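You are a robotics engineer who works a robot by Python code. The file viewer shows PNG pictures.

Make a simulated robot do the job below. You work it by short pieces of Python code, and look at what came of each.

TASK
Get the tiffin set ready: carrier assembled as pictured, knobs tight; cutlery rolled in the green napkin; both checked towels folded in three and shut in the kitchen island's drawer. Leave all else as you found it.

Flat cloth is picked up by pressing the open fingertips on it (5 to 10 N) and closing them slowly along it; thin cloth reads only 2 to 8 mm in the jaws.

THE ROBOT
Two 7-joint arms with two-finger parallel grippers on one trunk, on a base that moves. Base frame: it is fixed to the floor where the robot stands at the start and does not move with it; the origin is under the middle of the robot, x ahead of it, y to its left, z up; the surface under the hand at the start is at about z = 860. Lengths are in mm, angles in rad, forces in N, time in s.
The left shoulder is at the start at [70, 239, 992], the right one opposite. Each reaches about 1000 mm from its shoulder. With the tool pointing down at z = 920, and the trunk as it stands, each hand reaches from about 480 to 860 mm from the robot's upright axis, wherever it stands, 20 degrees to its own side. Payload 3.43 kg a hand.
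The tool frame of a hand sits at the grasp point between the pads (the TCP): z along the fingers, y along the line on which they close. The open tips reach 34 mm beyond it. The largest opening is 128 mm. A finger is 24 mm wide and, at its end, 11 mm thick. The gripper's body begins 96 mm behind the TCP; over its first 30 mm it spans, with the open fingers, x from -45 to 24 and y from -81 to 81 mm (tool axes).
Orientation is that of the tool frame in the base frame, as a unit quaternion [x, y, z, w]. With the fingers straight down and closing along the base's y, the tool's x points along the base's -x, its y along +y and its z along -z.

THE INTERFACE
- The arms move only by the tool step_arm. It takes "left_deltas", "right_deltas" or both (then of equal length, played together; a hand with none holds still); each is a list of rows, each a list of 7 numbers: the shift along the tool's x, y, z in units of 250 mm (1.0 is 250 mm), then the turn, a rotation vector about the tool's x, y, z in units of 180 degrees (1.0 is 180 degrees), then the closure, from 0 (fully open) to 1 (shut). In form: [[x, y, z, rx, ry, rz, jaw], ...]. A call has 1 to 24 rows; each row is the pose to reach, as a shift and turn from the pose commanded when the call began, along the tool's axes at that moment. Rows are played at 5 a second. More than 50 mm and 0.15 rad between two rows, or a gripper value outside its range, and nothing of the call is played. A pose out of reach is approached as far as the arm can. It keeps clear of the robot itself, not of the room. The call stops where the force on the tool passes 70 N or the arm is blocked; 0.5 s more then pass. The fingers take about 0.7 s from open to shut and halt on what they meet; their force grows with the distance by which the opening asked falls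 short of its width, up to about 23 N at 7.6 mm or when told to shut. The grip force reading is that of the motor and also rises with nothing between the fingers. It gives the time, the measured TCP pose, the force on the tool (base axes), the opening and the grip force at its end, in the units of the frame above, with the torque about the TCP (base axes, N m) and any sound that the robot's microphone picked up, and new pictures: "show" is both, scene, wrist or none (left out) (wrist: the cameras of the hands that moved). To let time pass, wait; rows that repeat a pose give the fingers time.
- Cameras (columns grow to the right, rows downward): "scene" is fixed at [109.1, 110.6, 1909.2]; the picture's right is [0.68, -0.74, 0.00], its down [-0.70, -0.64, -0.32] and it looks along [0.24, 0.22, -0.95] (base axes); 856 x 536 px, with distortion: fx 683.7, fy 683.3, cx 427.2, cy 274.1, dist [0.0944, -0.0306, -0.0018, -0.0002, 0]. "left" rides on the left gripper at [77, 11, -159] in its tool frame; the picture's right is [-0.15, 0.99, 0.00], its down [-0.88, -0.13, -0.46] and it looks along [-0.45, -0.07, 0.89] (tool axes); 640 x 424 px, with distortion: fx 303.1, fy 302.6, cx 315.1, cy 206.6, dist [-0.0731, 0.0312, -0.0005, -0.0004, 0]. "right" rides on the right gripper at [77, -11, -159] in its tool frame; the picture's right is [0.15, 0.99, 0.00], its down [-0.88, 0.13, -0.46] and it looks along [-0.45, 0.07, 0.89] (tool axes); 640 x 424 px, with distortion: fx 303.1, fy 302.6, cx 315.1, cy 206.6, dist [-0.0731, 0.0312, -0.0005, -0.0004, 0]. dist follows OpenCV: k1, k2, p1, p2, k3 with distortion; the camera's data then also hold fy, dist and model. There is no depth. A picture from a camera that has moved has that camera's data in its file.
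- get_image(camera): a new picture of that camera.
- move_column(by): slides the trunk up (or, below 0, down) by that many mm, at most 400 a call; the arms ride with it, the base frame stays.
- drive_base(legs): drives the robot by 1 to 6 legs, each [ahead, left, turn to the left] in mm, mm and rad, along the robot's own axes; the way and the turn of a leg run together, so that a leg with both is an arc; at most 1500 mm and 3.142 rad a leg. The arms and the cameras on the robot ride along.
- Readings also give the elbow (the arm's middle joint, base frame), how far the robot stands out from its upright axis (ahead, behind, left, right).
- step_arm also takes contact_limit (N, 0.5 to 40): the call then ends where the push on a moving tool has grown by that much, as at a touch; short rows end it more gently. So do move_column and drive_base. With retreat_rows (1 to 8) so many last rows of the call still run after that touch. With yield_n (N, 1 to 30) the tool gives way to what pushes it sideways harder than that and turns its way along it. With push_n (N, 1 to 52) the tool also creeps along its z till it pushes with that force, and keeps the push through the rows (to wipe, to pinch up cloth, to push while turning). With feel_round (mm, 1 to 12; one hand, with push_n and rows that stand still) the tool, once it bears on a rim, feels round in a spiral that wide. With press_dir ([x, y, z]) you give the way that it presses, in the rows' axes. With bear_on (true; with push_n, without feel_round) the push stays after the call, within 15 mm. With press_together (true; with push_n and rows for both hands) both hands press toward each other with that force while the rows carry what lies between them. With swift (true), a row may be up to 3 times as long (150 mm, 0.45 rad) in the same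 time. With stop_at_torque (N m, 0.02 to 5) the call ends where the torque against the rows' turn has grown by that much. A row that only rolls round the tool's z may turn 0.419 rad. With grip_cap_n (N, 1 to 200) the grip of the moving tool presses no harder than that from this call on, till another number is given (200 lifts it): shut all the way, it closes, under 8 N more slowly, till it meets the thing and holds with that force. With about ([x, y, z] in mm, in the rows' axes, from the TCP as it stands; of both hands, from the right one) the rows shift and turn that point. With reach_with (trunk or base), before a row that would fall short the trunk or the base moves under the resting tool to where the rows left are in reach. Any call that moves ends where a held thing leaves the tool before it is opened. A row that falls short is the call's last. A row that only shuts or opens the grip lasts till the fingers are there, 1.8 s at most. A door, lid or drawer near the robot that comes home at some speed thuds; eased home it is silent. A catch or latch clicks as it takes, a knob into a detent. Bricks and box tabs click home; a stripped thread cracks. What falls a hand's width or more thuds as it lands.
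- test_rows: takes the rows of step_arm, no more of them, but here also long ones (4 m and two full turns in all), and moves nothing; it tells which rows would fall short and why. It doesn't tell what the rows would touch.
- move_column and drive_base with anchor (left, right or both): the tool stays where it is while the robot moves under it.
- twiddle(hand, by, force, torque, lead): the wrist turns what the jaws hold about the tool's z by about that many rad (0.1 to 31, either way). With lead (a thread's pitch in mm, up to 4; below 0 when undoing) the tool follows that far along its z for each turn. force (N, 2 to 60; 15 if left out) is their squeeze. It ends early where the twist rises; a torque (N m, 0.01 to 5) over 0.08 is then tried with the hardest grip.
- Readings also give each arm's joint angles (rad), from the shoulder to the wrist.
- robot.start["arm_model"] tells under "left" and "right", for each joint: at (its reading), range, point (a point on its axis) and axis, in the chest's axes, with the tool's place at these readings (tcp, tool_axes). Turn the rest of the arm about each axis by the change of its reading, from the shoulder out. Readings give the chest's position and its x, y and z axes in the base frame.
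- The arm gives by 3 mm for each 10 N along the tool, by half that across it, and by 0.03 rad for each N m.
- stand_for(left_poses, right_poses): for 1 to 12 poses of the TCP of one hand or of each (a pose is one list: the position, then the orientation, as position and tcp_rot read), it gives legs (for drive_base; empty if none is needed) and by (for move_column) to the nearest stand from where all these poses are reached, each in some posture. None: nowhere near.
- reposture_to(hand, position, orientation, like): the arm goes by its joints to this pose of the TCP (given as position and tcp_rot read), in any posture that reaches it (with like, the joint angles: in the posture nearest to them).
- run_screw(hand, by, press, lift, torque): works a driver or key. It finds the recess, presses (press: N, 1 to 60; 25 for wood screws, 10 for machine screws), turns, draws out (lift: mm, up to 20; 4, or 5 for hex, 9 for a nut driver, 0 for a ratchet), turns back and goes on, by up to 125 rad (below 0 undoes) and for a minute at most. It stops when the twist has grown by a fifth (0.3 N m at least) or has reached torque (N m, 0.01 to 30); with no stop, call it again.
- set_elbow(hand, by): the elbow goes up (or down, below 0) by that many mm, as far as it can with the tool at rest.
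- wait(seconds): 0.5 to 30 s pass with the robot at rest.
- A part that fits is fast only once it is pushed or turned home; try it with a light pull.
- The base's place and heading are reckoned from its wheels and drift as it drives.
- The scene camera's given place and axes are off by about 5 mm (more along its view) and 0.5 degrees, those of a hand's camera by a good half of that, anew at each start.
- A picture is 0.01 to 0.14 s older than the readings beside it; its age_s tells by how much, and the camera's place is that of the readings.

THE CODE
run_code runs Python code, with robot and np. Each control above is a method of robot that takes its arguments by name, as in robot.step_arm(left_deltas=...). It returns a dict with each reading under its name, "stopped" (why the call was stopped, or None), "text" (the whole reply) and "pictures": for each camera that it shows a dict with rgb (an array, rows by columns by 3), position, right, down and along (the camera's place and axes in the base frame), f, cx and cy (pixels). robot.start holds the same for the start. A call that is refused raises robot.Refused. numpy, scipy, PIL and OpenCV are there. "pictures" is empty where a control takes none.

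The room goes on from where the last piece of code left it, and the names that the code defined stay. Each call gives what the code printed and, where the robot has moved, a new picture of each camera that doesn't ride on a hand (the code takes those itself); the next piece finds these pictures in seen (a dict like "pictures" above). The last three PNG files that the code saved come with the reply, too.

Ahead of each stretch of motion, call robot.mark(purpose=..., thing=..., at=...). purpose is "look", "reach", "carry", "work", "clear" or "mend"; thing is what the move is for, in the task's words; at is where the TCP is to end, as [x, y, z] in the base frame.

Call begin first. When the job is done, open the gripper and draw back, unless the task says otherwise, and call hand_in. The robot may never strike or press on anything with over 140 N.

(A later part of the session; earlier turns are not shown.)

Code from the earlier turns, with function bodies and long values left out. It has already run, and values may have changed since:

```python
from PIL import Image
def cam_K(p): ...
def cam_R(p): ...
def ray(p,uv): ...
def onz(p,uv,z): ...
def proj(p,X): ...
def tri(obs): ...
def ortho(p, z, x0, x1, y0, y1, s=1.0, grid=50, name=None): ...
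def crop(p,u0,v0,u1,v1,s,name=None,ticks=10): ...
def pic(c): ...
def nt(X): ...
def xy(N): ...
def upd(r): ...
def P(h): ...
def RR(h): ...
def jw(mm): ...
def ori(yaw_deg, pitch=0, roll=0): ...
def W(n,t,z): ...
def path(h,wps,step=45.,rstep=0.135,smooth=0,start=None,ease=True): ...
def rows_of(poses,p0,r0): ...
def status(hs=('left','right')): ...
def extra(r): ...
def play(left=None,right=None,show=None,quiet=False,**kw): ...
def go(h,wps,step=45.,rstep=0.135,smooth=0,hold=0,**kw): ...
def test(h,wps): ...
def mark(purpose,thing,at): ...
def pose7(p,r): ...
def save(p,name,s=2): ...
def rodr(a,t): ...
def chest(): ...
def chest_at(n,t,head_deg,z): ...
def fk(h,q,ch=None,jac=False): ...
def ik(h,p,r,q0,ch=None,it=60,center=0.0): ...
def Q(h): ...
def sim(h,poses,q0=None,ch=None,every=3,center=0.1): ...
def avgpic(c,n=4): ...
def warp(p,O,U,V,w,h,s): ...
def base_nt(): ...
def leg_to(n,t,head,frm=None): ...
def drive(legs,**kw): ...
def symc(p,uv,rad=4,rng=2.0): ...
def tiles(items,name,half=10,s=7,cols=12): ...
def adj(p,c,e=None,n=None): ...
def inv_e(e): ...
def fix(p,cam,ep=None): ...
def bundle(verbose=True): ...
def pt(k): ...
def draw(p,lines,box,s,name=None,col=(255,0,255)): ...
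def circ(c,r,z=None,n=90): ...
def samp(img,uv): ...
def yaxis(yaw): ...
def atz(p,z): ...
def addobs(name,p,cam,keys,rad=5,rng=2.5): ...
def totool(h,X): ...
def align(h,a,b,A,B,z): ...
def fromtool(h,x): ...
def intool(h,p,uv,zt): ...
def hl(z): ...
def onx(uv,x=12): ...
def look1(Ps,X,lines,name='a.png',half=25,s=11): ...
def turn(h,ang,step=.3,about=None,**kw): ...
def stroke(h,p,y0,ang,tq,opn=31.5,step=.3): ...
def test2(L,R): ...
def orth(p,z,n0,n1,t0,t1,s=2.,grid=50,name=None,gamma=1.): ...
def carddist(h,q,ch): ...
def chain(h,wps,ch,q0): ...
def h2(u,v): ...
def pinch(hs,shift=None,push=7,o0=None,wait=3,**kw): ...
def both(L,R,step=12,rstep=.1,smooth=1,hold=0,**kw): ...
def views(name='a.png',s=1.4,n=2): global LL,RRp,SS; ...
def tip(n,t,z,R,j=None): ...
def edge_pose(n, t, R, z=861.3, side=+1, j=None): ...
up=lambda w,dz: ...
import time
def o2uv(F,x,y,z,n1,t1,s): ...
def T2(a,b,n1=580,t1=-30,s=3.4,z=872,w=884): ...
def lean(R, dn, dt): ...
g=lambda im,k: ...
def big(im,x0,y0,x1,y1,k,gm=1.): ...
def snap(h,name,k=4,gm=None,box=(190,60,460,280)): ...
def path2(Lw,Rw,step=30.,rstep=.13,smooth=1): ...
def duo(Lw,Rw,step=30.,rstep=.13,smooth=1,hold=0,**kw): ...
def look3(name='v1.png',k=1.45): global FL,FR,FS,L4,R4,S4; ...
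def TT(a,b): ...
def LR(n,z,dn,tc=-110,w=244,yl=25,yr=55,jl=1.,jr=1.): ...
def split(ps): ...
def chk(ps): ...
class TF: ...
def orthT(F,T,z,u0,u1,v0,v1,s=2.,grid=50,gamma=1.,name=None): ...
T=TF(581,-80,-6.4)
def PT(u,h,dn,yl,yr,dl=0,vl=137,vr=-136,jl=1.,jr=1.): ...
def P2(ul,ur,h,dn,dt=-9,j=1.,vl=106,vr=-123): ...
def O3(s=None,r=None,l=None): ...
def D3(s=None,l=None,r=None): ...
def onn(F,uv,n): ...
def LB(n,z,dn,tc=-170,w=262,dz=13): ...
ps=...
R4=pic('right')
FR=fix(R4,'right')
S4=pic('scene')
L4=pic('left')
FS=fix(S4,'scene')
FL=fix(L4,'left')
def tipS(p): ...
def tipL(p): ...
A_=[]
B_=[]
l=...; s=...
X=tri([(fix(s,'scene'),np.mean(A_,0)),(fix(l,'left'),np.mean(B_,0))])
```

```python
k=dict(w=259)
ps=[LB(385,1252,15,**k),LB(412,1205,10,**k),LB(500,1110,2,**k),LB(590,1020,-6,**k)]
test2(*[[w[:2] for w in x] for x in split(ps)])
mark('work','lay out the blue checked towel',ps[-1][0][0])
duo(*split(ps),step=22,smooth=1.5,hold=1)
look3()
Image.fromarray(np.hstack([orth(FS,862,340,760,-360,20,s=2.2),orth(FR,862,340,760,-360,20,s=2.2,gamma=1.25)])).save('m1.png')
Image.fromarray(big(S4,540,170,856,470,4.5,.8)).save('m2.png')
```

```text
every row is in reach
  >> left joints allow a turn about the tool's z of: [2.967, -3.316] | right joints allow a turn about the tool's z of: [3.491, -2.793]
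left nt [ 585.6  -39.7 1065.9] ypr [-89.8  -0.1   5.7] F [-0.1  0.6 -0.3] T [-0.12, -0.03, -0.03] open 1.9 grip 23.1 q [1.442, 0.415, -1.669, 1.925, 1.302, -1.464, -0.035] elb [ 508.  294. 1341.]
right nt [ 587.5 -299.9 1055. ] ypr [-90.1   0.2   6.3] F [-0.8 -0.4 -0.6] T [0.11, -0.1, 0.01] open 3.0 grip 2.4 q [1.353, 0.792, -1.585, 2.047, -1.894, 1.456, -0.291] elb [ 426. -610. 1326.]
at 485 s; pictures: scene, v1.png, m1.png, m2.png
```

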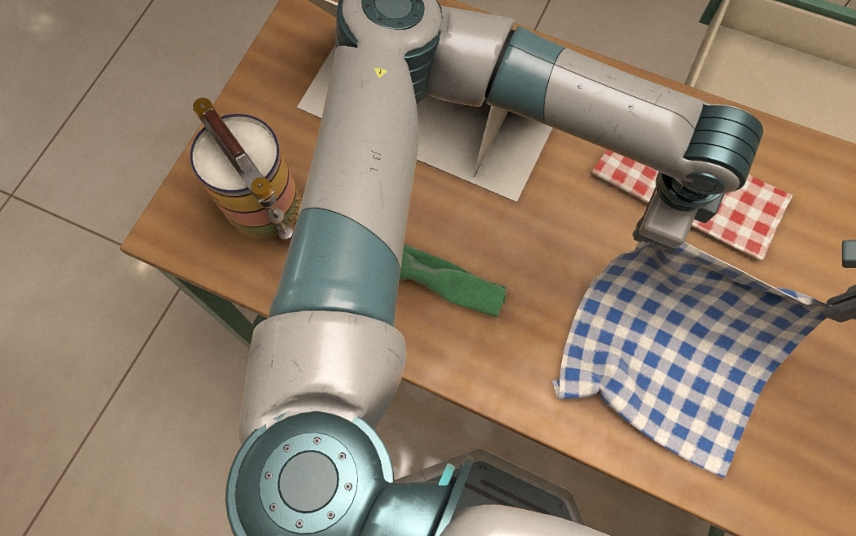

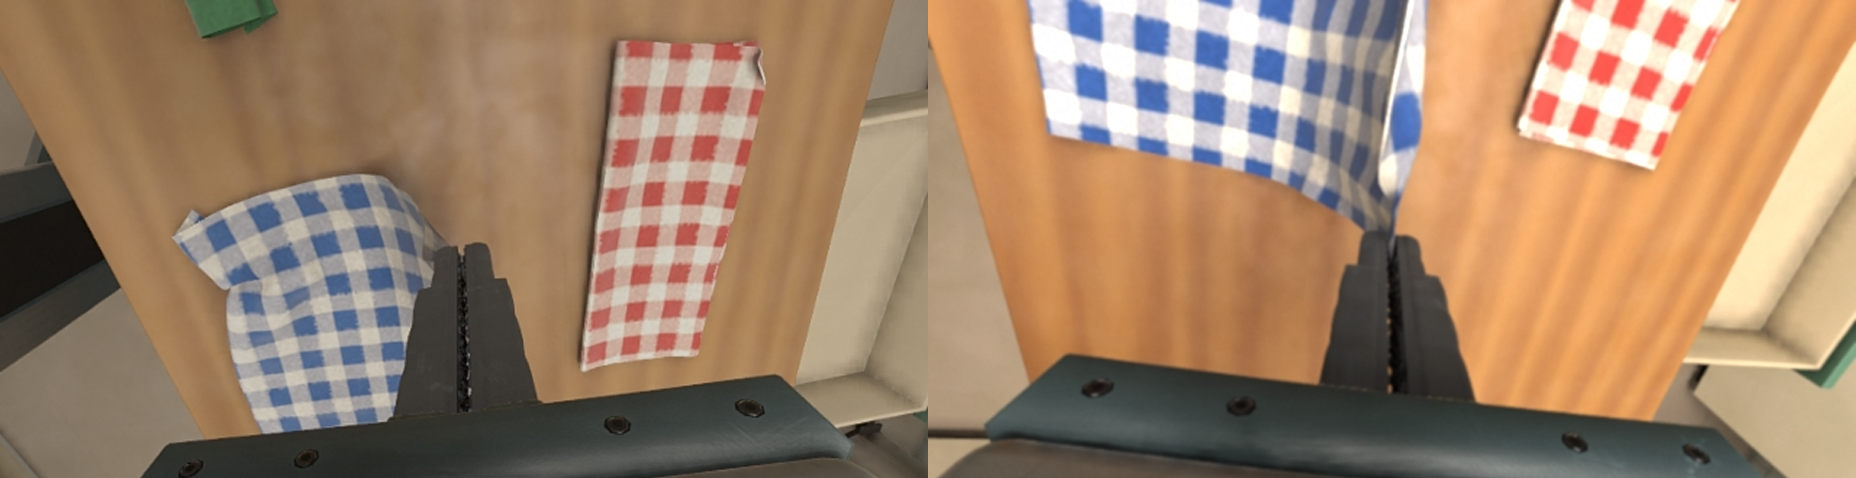

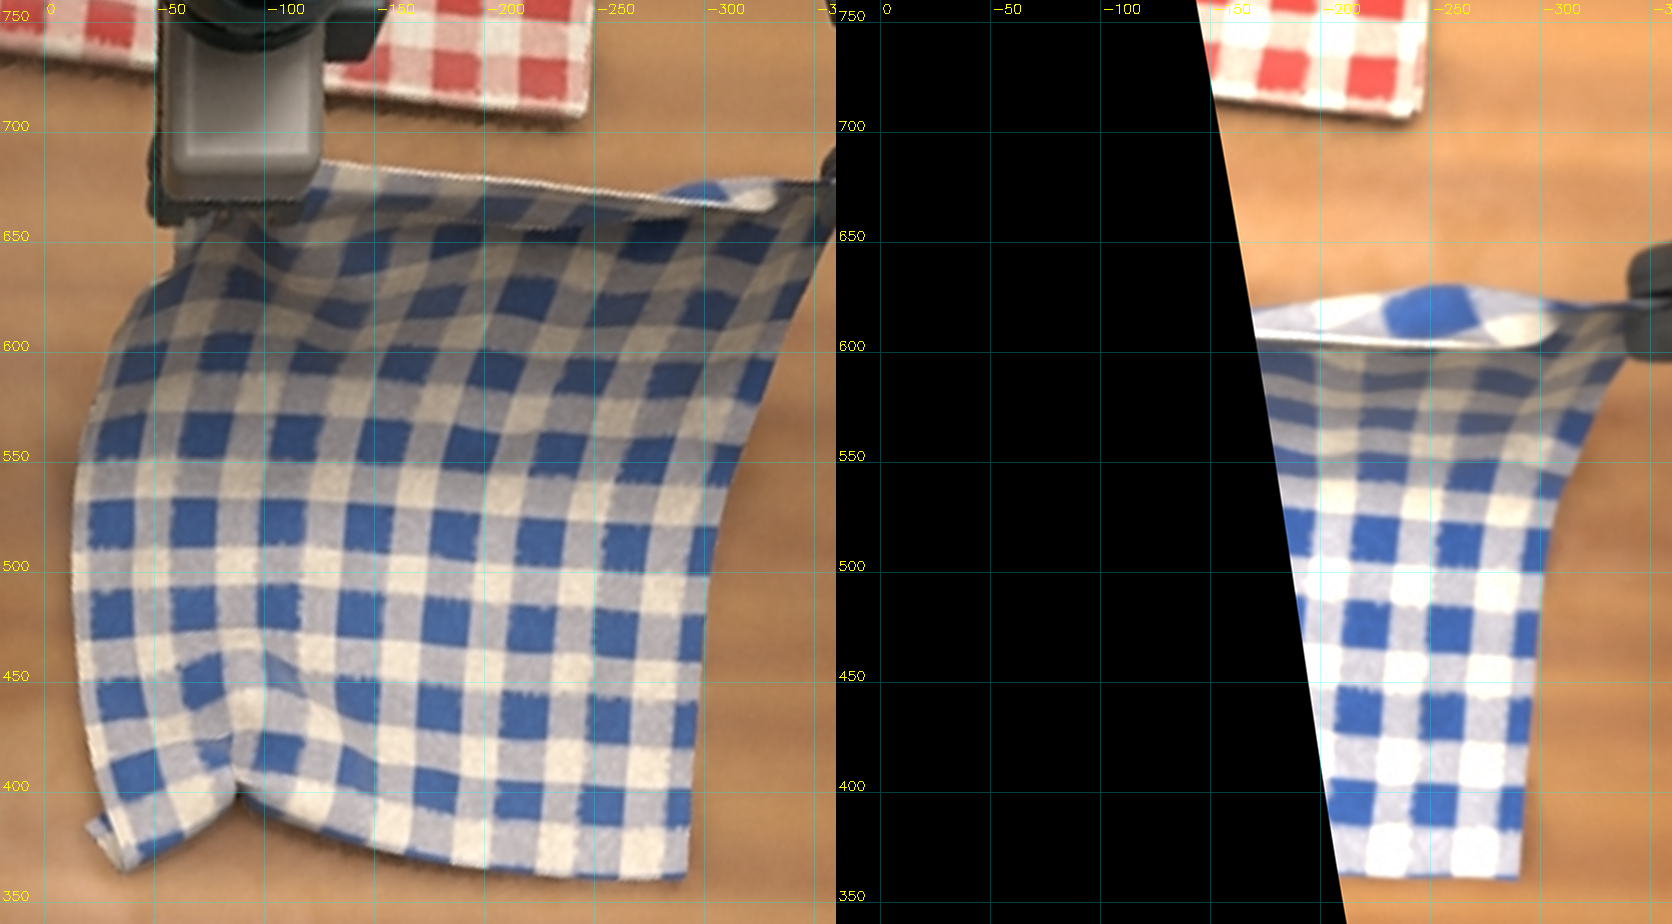

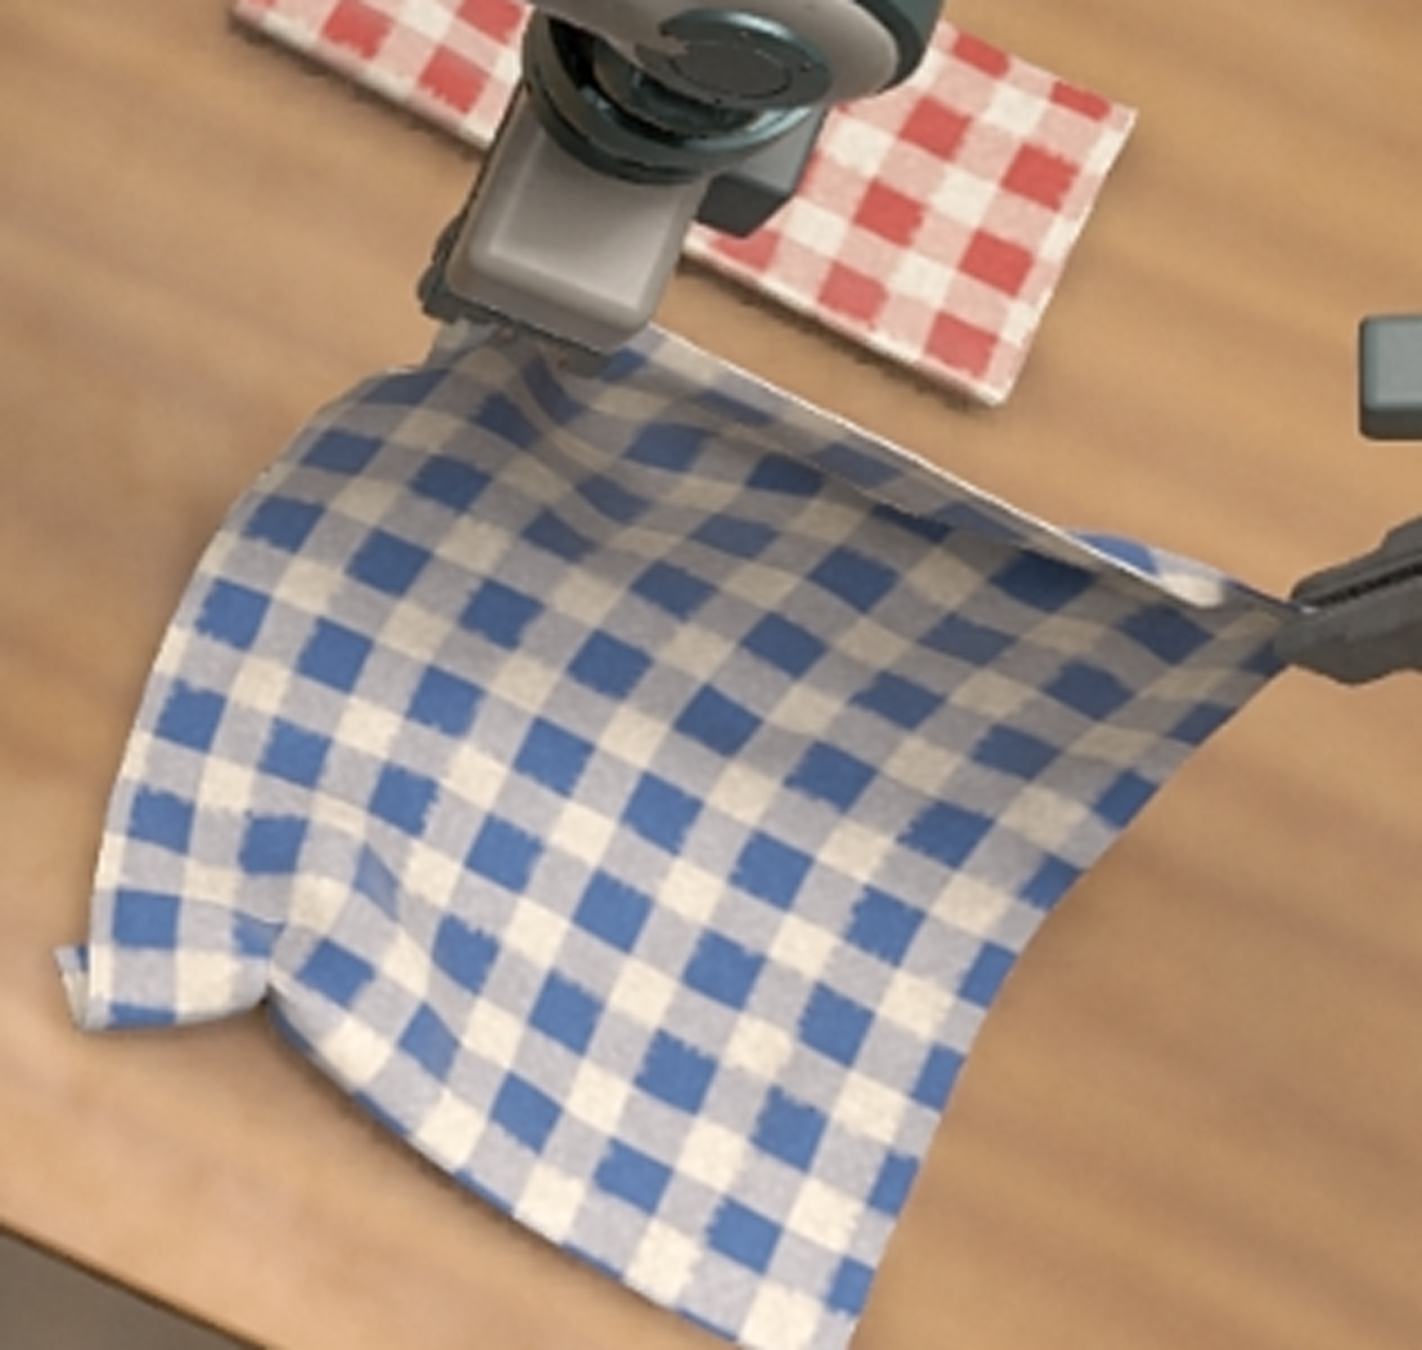

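```python
ps=[LB(700,1022,-14,**k)]
duo(*split(ps),step=16,smooth=1,hold=1)
look3()
Image.fromarray(np.hstack([orth(FS,862,340,760,-360,20,s=2.2),orth(FL,862,340,760,-360,20,s=2.2,gamma=.85)])).save('m1.png')
```

```text
>> left joints allow a turn about the tool's z of: [2.793, -3.665] | right joints allow a turn about the tool's z of: [4.014, -2.618]
left nt [ 691.6  -40.8 1068.6] ypr [-89.9   0.   13.9] F [-0.4  0.6  0. ] T [-0.1, -0.08, -0.06] open 1.9 grip 23.1 q [1.463, 0.367, -1.677, 1.681, 1.21, -1.382, -0.206] elb [ 515.  275. 1349.]
right nt [ 692.6 -299.4 1054.7] ypr [-90.2  -0.2  13.9] F [-1.  -1.4 -0.9] T [0.27, -0.13, 0.08] open 3.0 grip 2.6 q [1.37, 0.707, -1.581, 1.794, -1.977, 1.365, -0.433] elb [ 450. -581. 1327.]
at 487 s; pictures: scene, v1.png, m1.png
```

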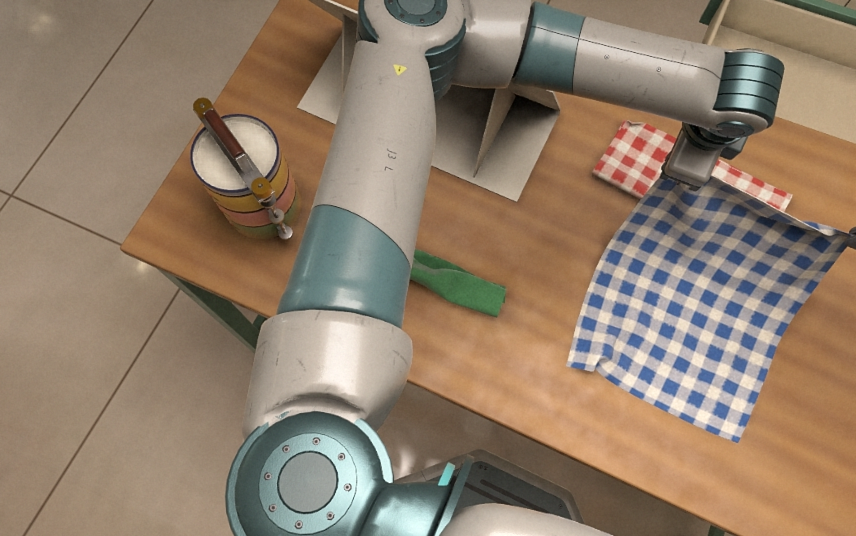

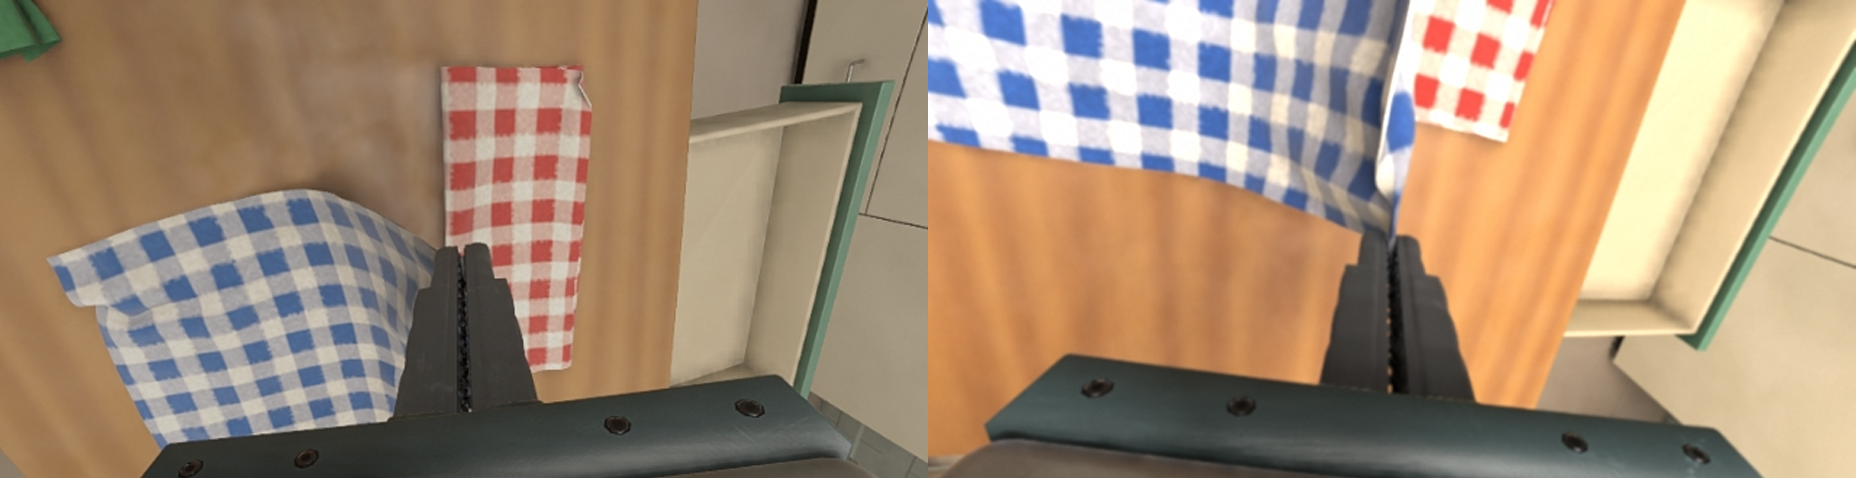

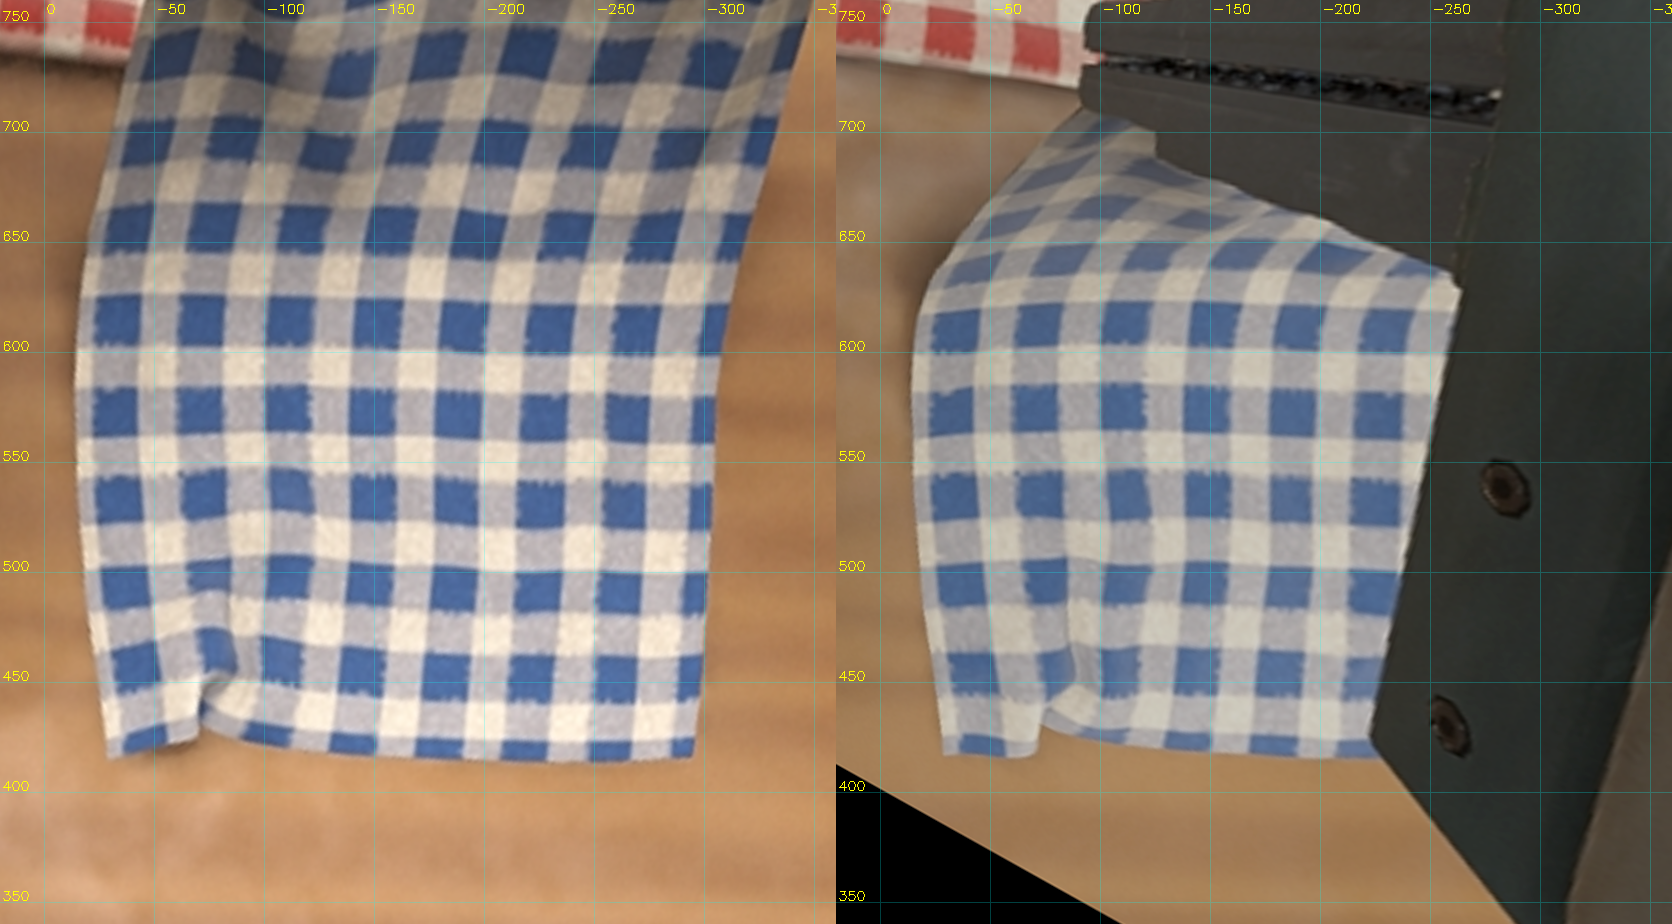

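```python
TR=T
T=TF(415,-161,-1.0)
def P3(ul,ur,hl,hr,dn,dt=0,j=1.,vl=133,vr=-127):
    R=T.R(-89,dn,dt);return T.tip(ul,vl,860+hl,R,j),T.tip(ur,vr,860+hr,R,j)
ps=[P3(282,282,118,106,-15),P3(245,246,100,92,-17),P3(200,204,62,60,-18),P3(167,175,15,20,-19)]
chk(ps+[P3(130,138,30,30,-15)])
```

```text
left [ 690.  -33. 1011.] [ 1.35  0.38 -1.67  1.65  1.09 -1.33 -0.22] err 0.0 marg 0.68 card 177.0
left [652. -32. 993.] [ 1.3   0.41 -1.69  1.78  0.97 -1.36 -0.11] err 0.0 marg 0.65 card 188.0
left [607. -31. 954.] [ 1.19  0.43 -1.7   1.88  0.83 -1.4  -0.01] err 0.0 marg 0.61 card 204.0
left [573. -31. 907.] [ 1.07  0.43 -1.7   1.91  0.68 -1.41  0.03] err 0.0 marg 0.6 card 216.0
left [539. -30. 923.] [ 1.08  0.45 -1.69  1.99  0.76 -1.47  0.06] err 0.0 marg 0.52 card 230.0
right [ 686. -293.  999.] [ 1.31  0.68 -1.65  1.76 -2.07  1.27 -0.39] err 0.0 marg 0.74 card 437.0
right [ 649. -292.  985.] [ 1.27  0.72 -1.68  1.89 -2.18  1.28 -0.27] err 0.0 marg 0.62 card 441.0
right [ 606. -291.  952.] [ 1.18  0.75 -1.69  1.99 -2.32  1.29 -0.17] err 0.0 marg 0.52 card 452.0
right [ 577. -291.  912.] [ 1.07  0.75 -1.69  2.02 -2.46  1.28 -0.12] err 0.0 marg 0.41 card 466.0
right [ 542. -290.  923.] [ 1.07  0.77 -1.68  2.1  -2.39  1.34 -0.11] err 0.0 marg 0.42 card 473.0
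every row is in reach
at 487 s; pictures: scene
```

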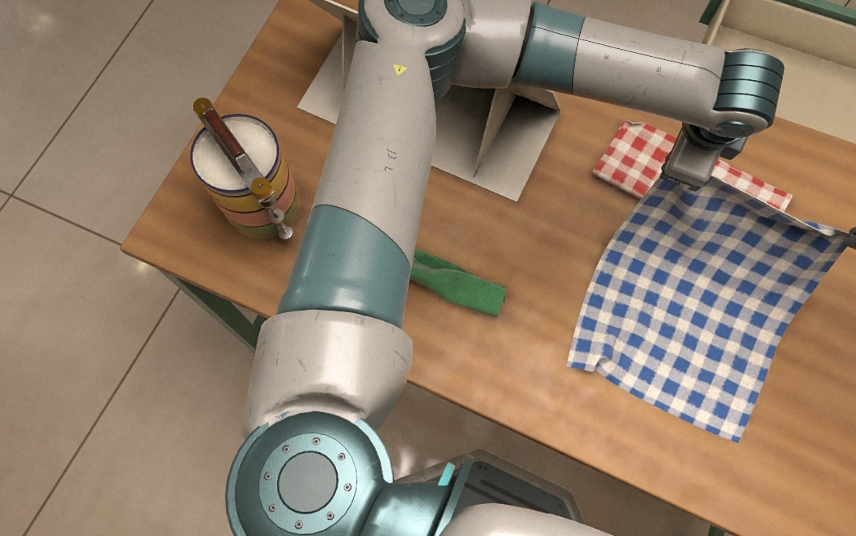

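View /workdir/runs/start0/v1.png

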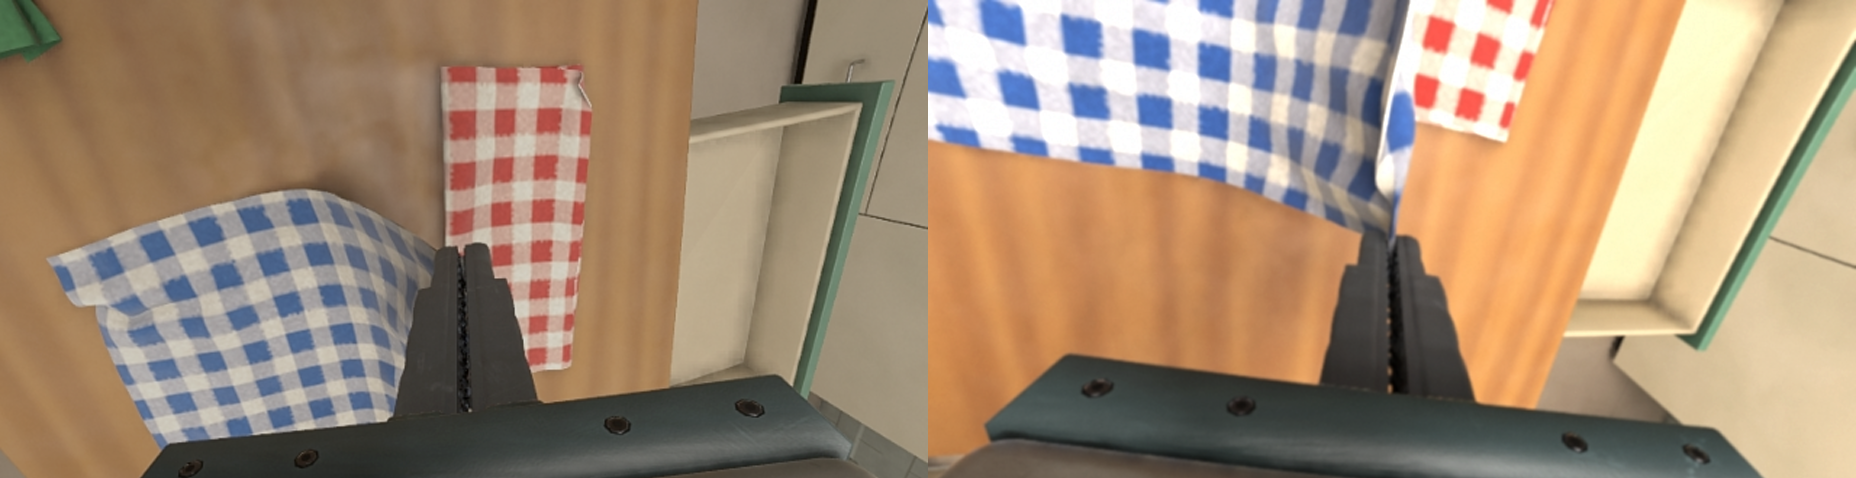

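```python
S4=avgpic('scene',6);Image.fromarray(big(S4,550,150,856,450,5,.75)).save('m2.png')
```

```text
at 487 s; pictures: m2.png
```

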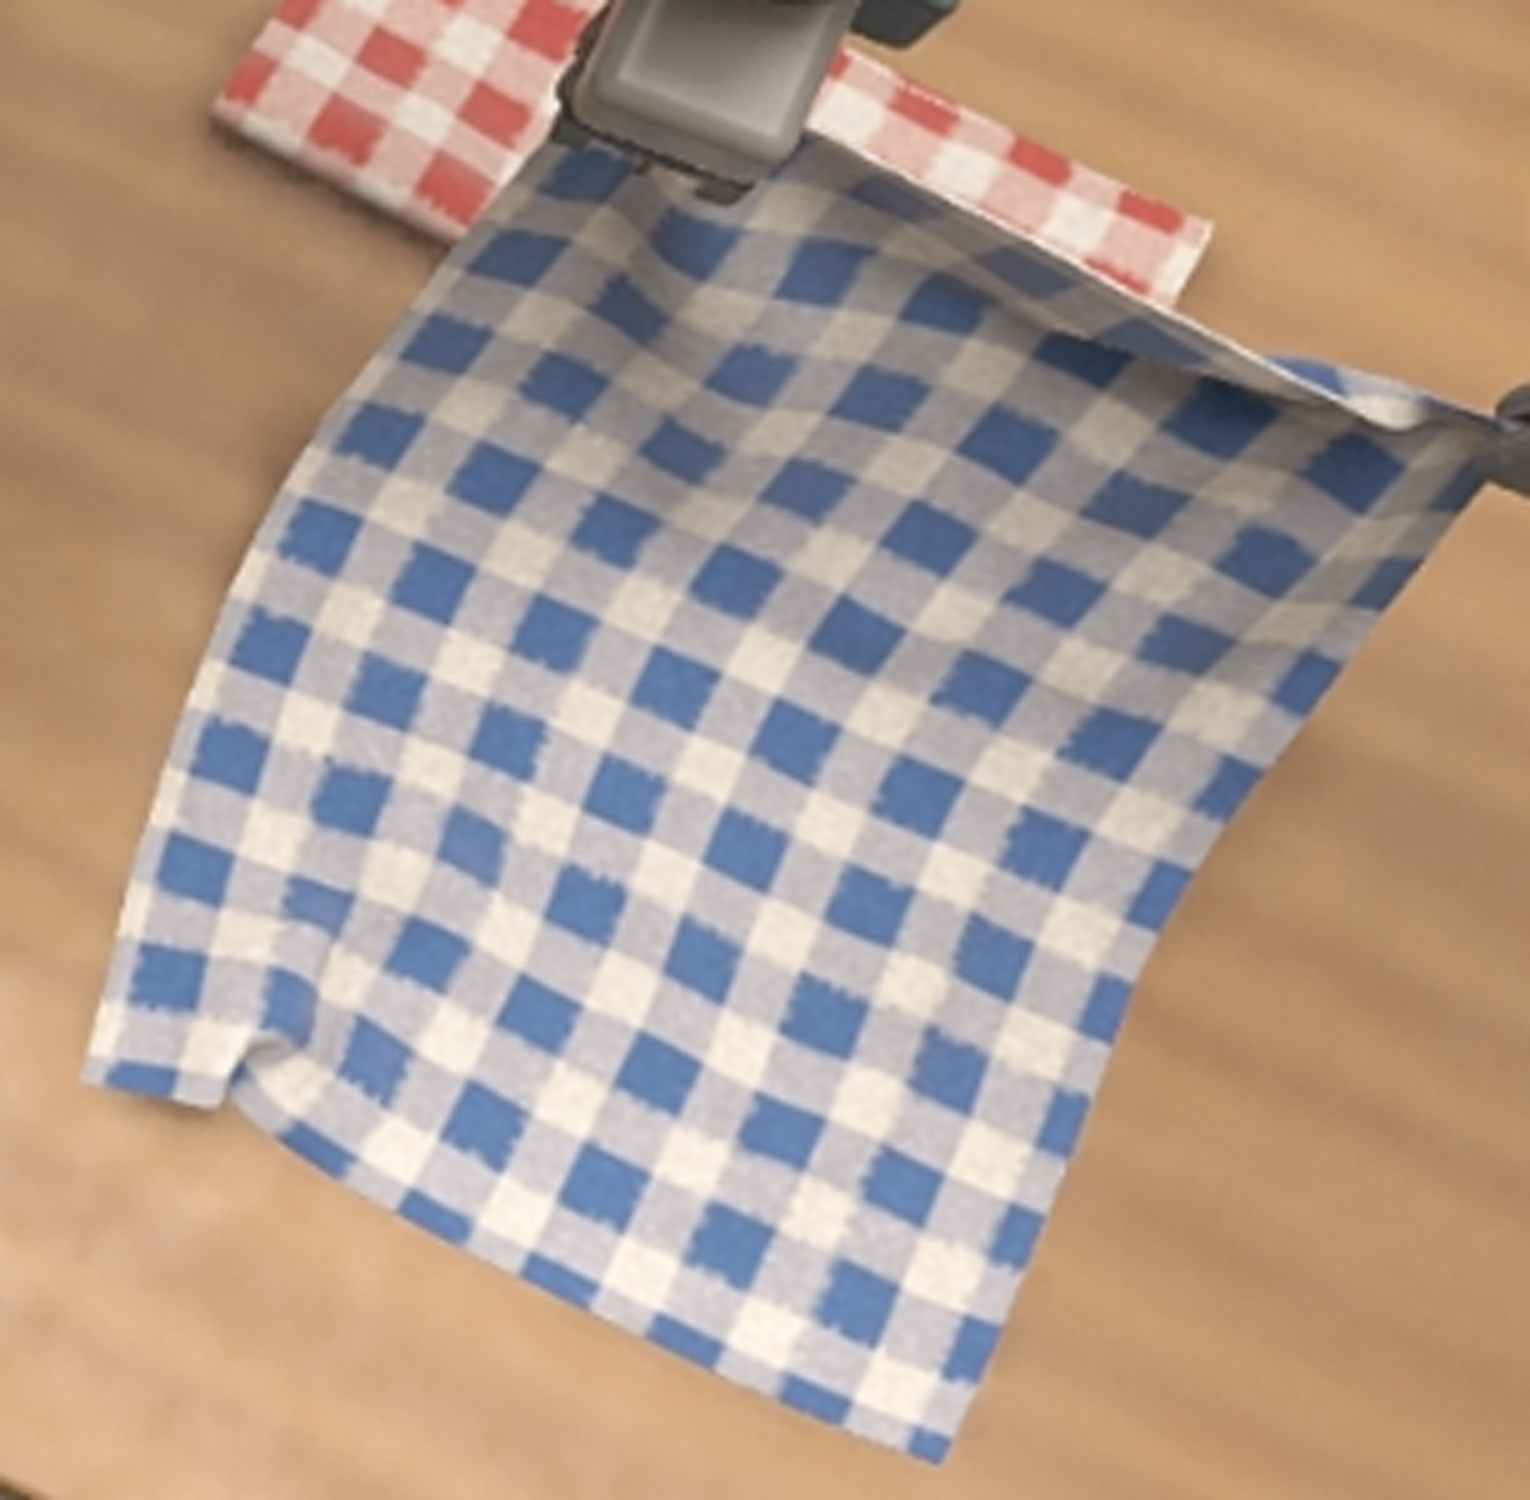

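```python
mark('work','fold the blue checked towel in three',ps[-1][0][0])
duo(*split(ps),step=17,smooth=1,hold=2)
look3()
Image.fromarray(np.hstack([orthT(FS,T,865,-30,330,-180,180,2.5),orthT(FR,T,865,-30,330,-180,180,2.5,gamma=1.25)])).save('m1.png')
```

```text
>> left joints allow a turn about the tool's z of: [3.665, -4.189] | right joints allow a turn about the tool's z of: [4.014, -3.491]
left nt [573.5 -31.  906.7] ypr [-90.1  -0.2  19.1] F [-0.   0.6  0.2] T [-0.11, 0.0, -0.07] open 1.9 grip 23.0 q [1.183, 0.408, -1.85, 1.913, 0.726, -1.335, 0.134] elb [ 479.  292. 1235.]
right nt [ 576.5 -290.9  911.7] ypr [-90.   -0.2  18.7] F [-1.1 -1.9 -1.5] T [0.38, -0.16, 0.13] open 3.0 grip 2.3 q [1.086, 0.759, -1.709, 2.025, -2.449, 1.272, -0.115] elb [ 402. -599. 1237.]
at 490 s; pictures: scene, v1.png, m1.png
```

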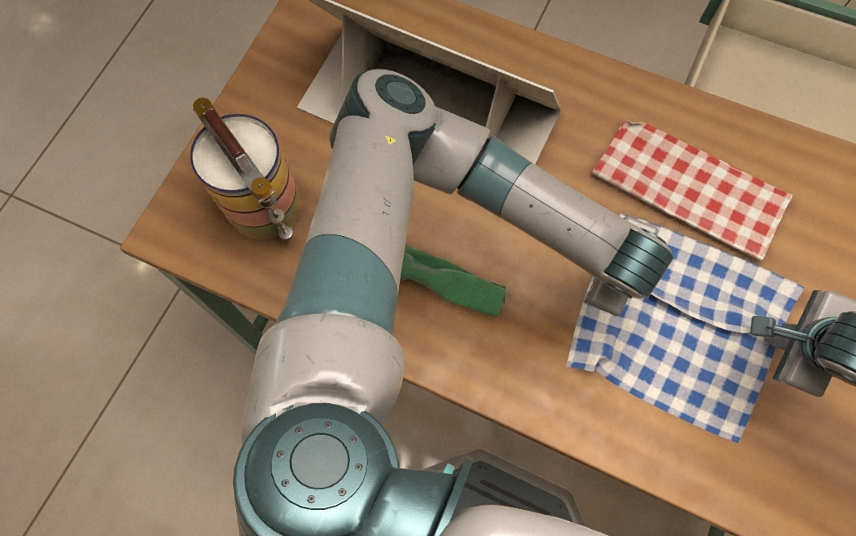

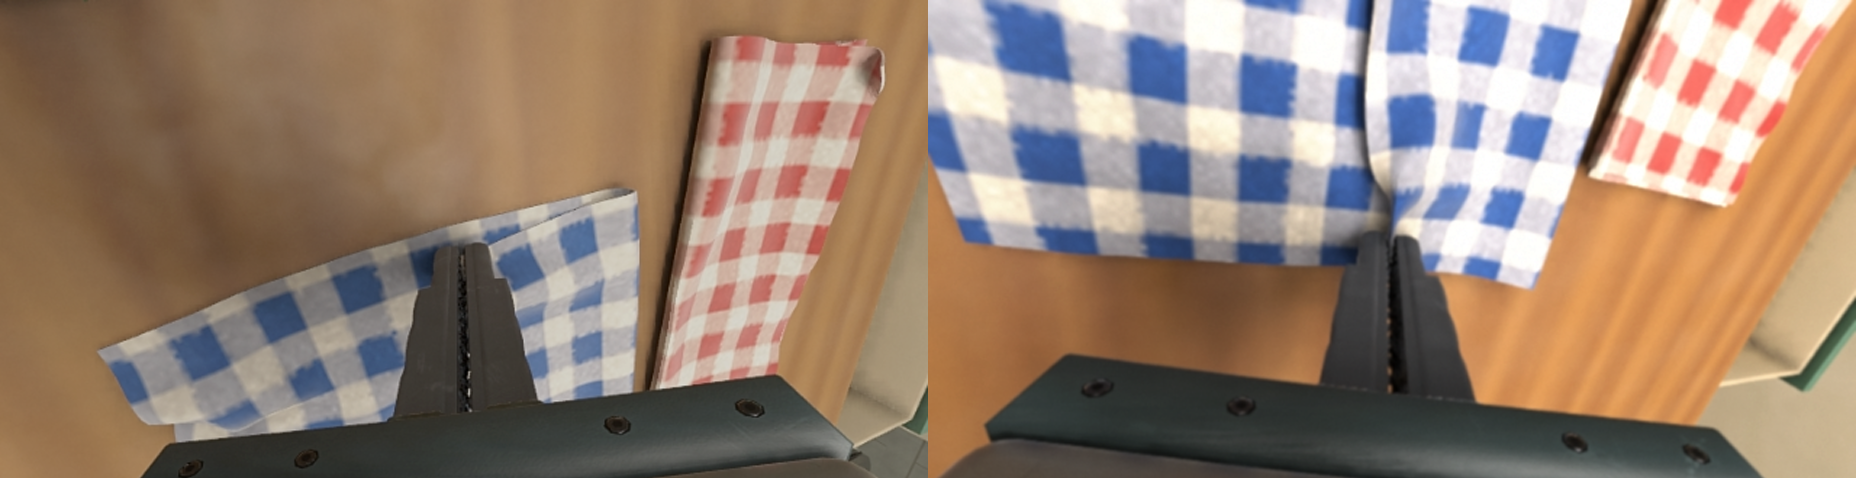

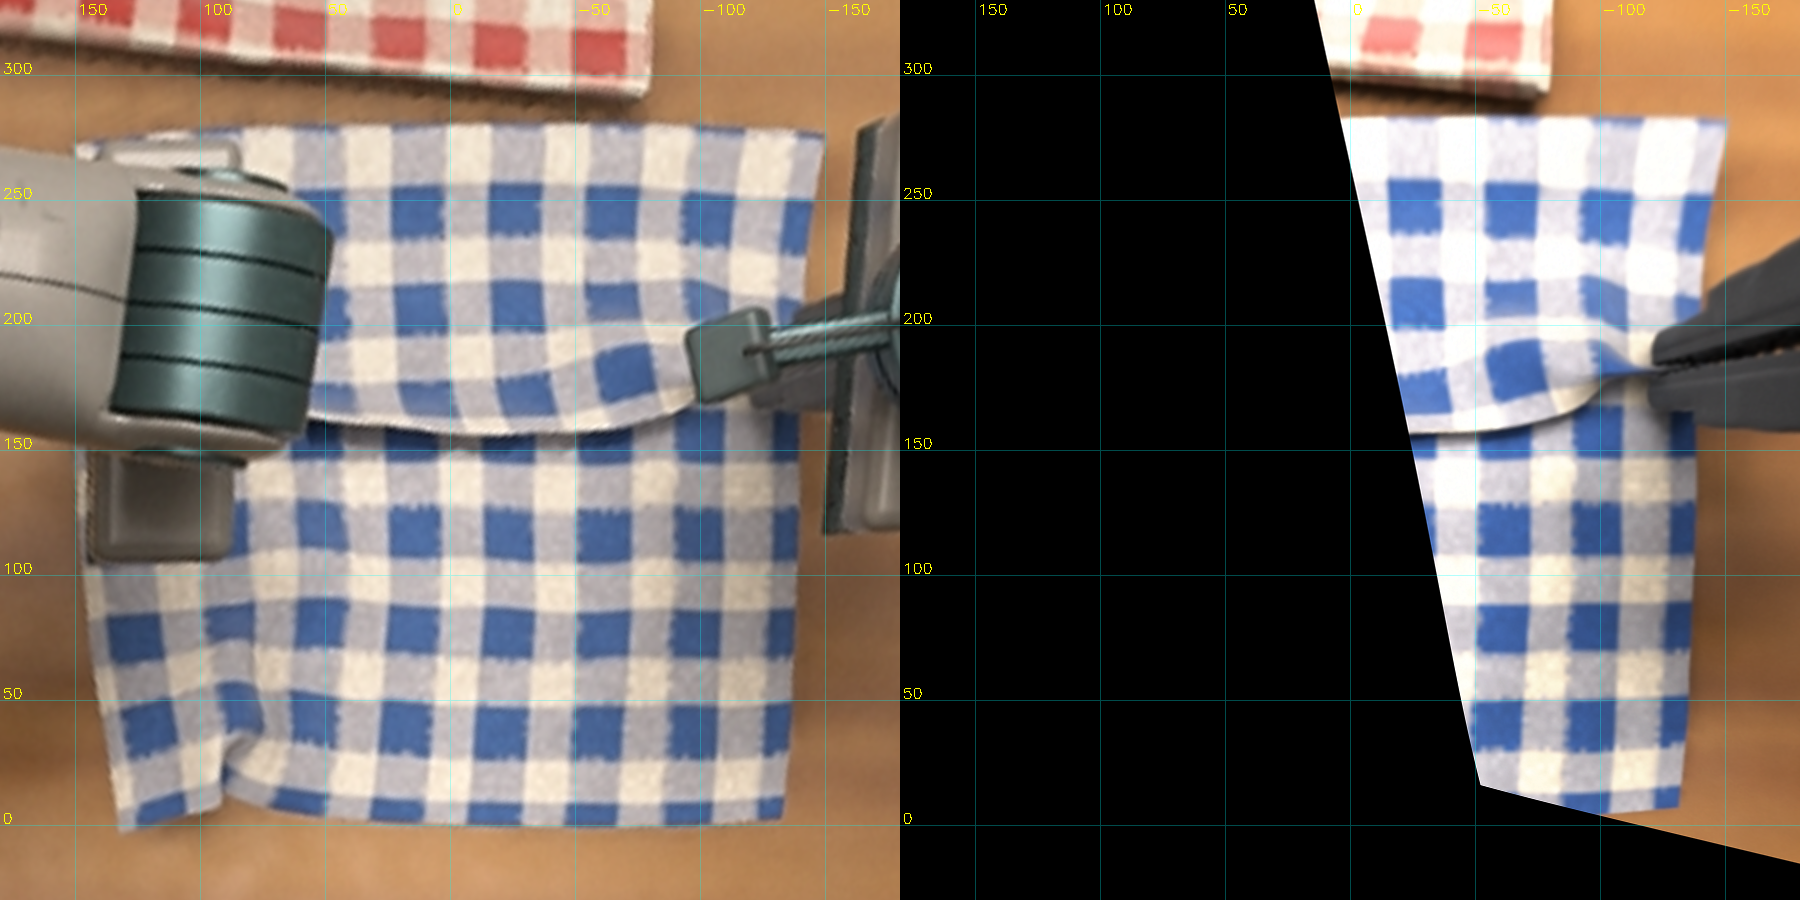

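```python
mark('clear','blue checked towel',P3(125,130,35,35,-14)[0][0])
duo(*split([P3(165,172,17,21,-19,j=jw(20))]),step=3,smooth=0,hold=2,quiet=True)
duo(*split([P3(135,140,22,26,-18,j=jw(24))]),step=11,smooth=.5,quiet=True)
mark('reach','near edge of the blue checked towel',T.W(12,118,897))
duo(*split([P3(80,80,45,45,-8,j=jw(32),vl=125,vr=-121),P3(14,13,32,32,-2,j=jw(36),vl=118,vr=-116)]),step=22,smooth=1,hold=1)
look3()
Image.fromarray(np.hstack([orthT(FS,T,863,-30,330,-180,180,2.5),orthT(FL,T,863,-30,330,-180,180,2.5,gamma=.85)])).save('m1.png')
Image.fromarray(orthT(FR,T,863,-30,330,-180,180,2.5,gamma=1.25)).save('m2.png')
```

```text
>> left joints allow a turn about the tool's z of: [3.665, -4.189] | right joints allow a turn about the tool's z of: [4.014, -3.491]
  >> left joints allow a turn about the tool's z of: [3.665, -4.189] | right joints allow a turn about the tool's z of: [3.84, -3.491]
  >> left joints allow a turn about the tool's z of: [3.665, -3.142] | right joints allow a turn about the tool's z of: [3.491, -3.491]
left nt [430.  -42.5 926.2] ypr [-89.9  -0.2   2.1] F [ 0.5  0.3 -0.1] T [-0.08, 0.07, 0.0] open 33.9 grip 0.0 q [1.152, 0.394, -1.833, 2.14, 0.972, -1.452, 0.264] elb [ 475.  287. 1223.]
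right nt [ 424.5 -277.   925.6] ypr [-90.1  -0.1   2.2] F [ 0.4 -0.5  0. ] T [0.07, 0.09, 0.01] open 33.9 grip 0.1 q [1.052, 0.78, -1.744, 2.286, -2.25, 1.435, 0.028] elb [ 392. -606. 1230.]
at 494 s; pictures: scene, v1.png, m1.png, m2.png
```

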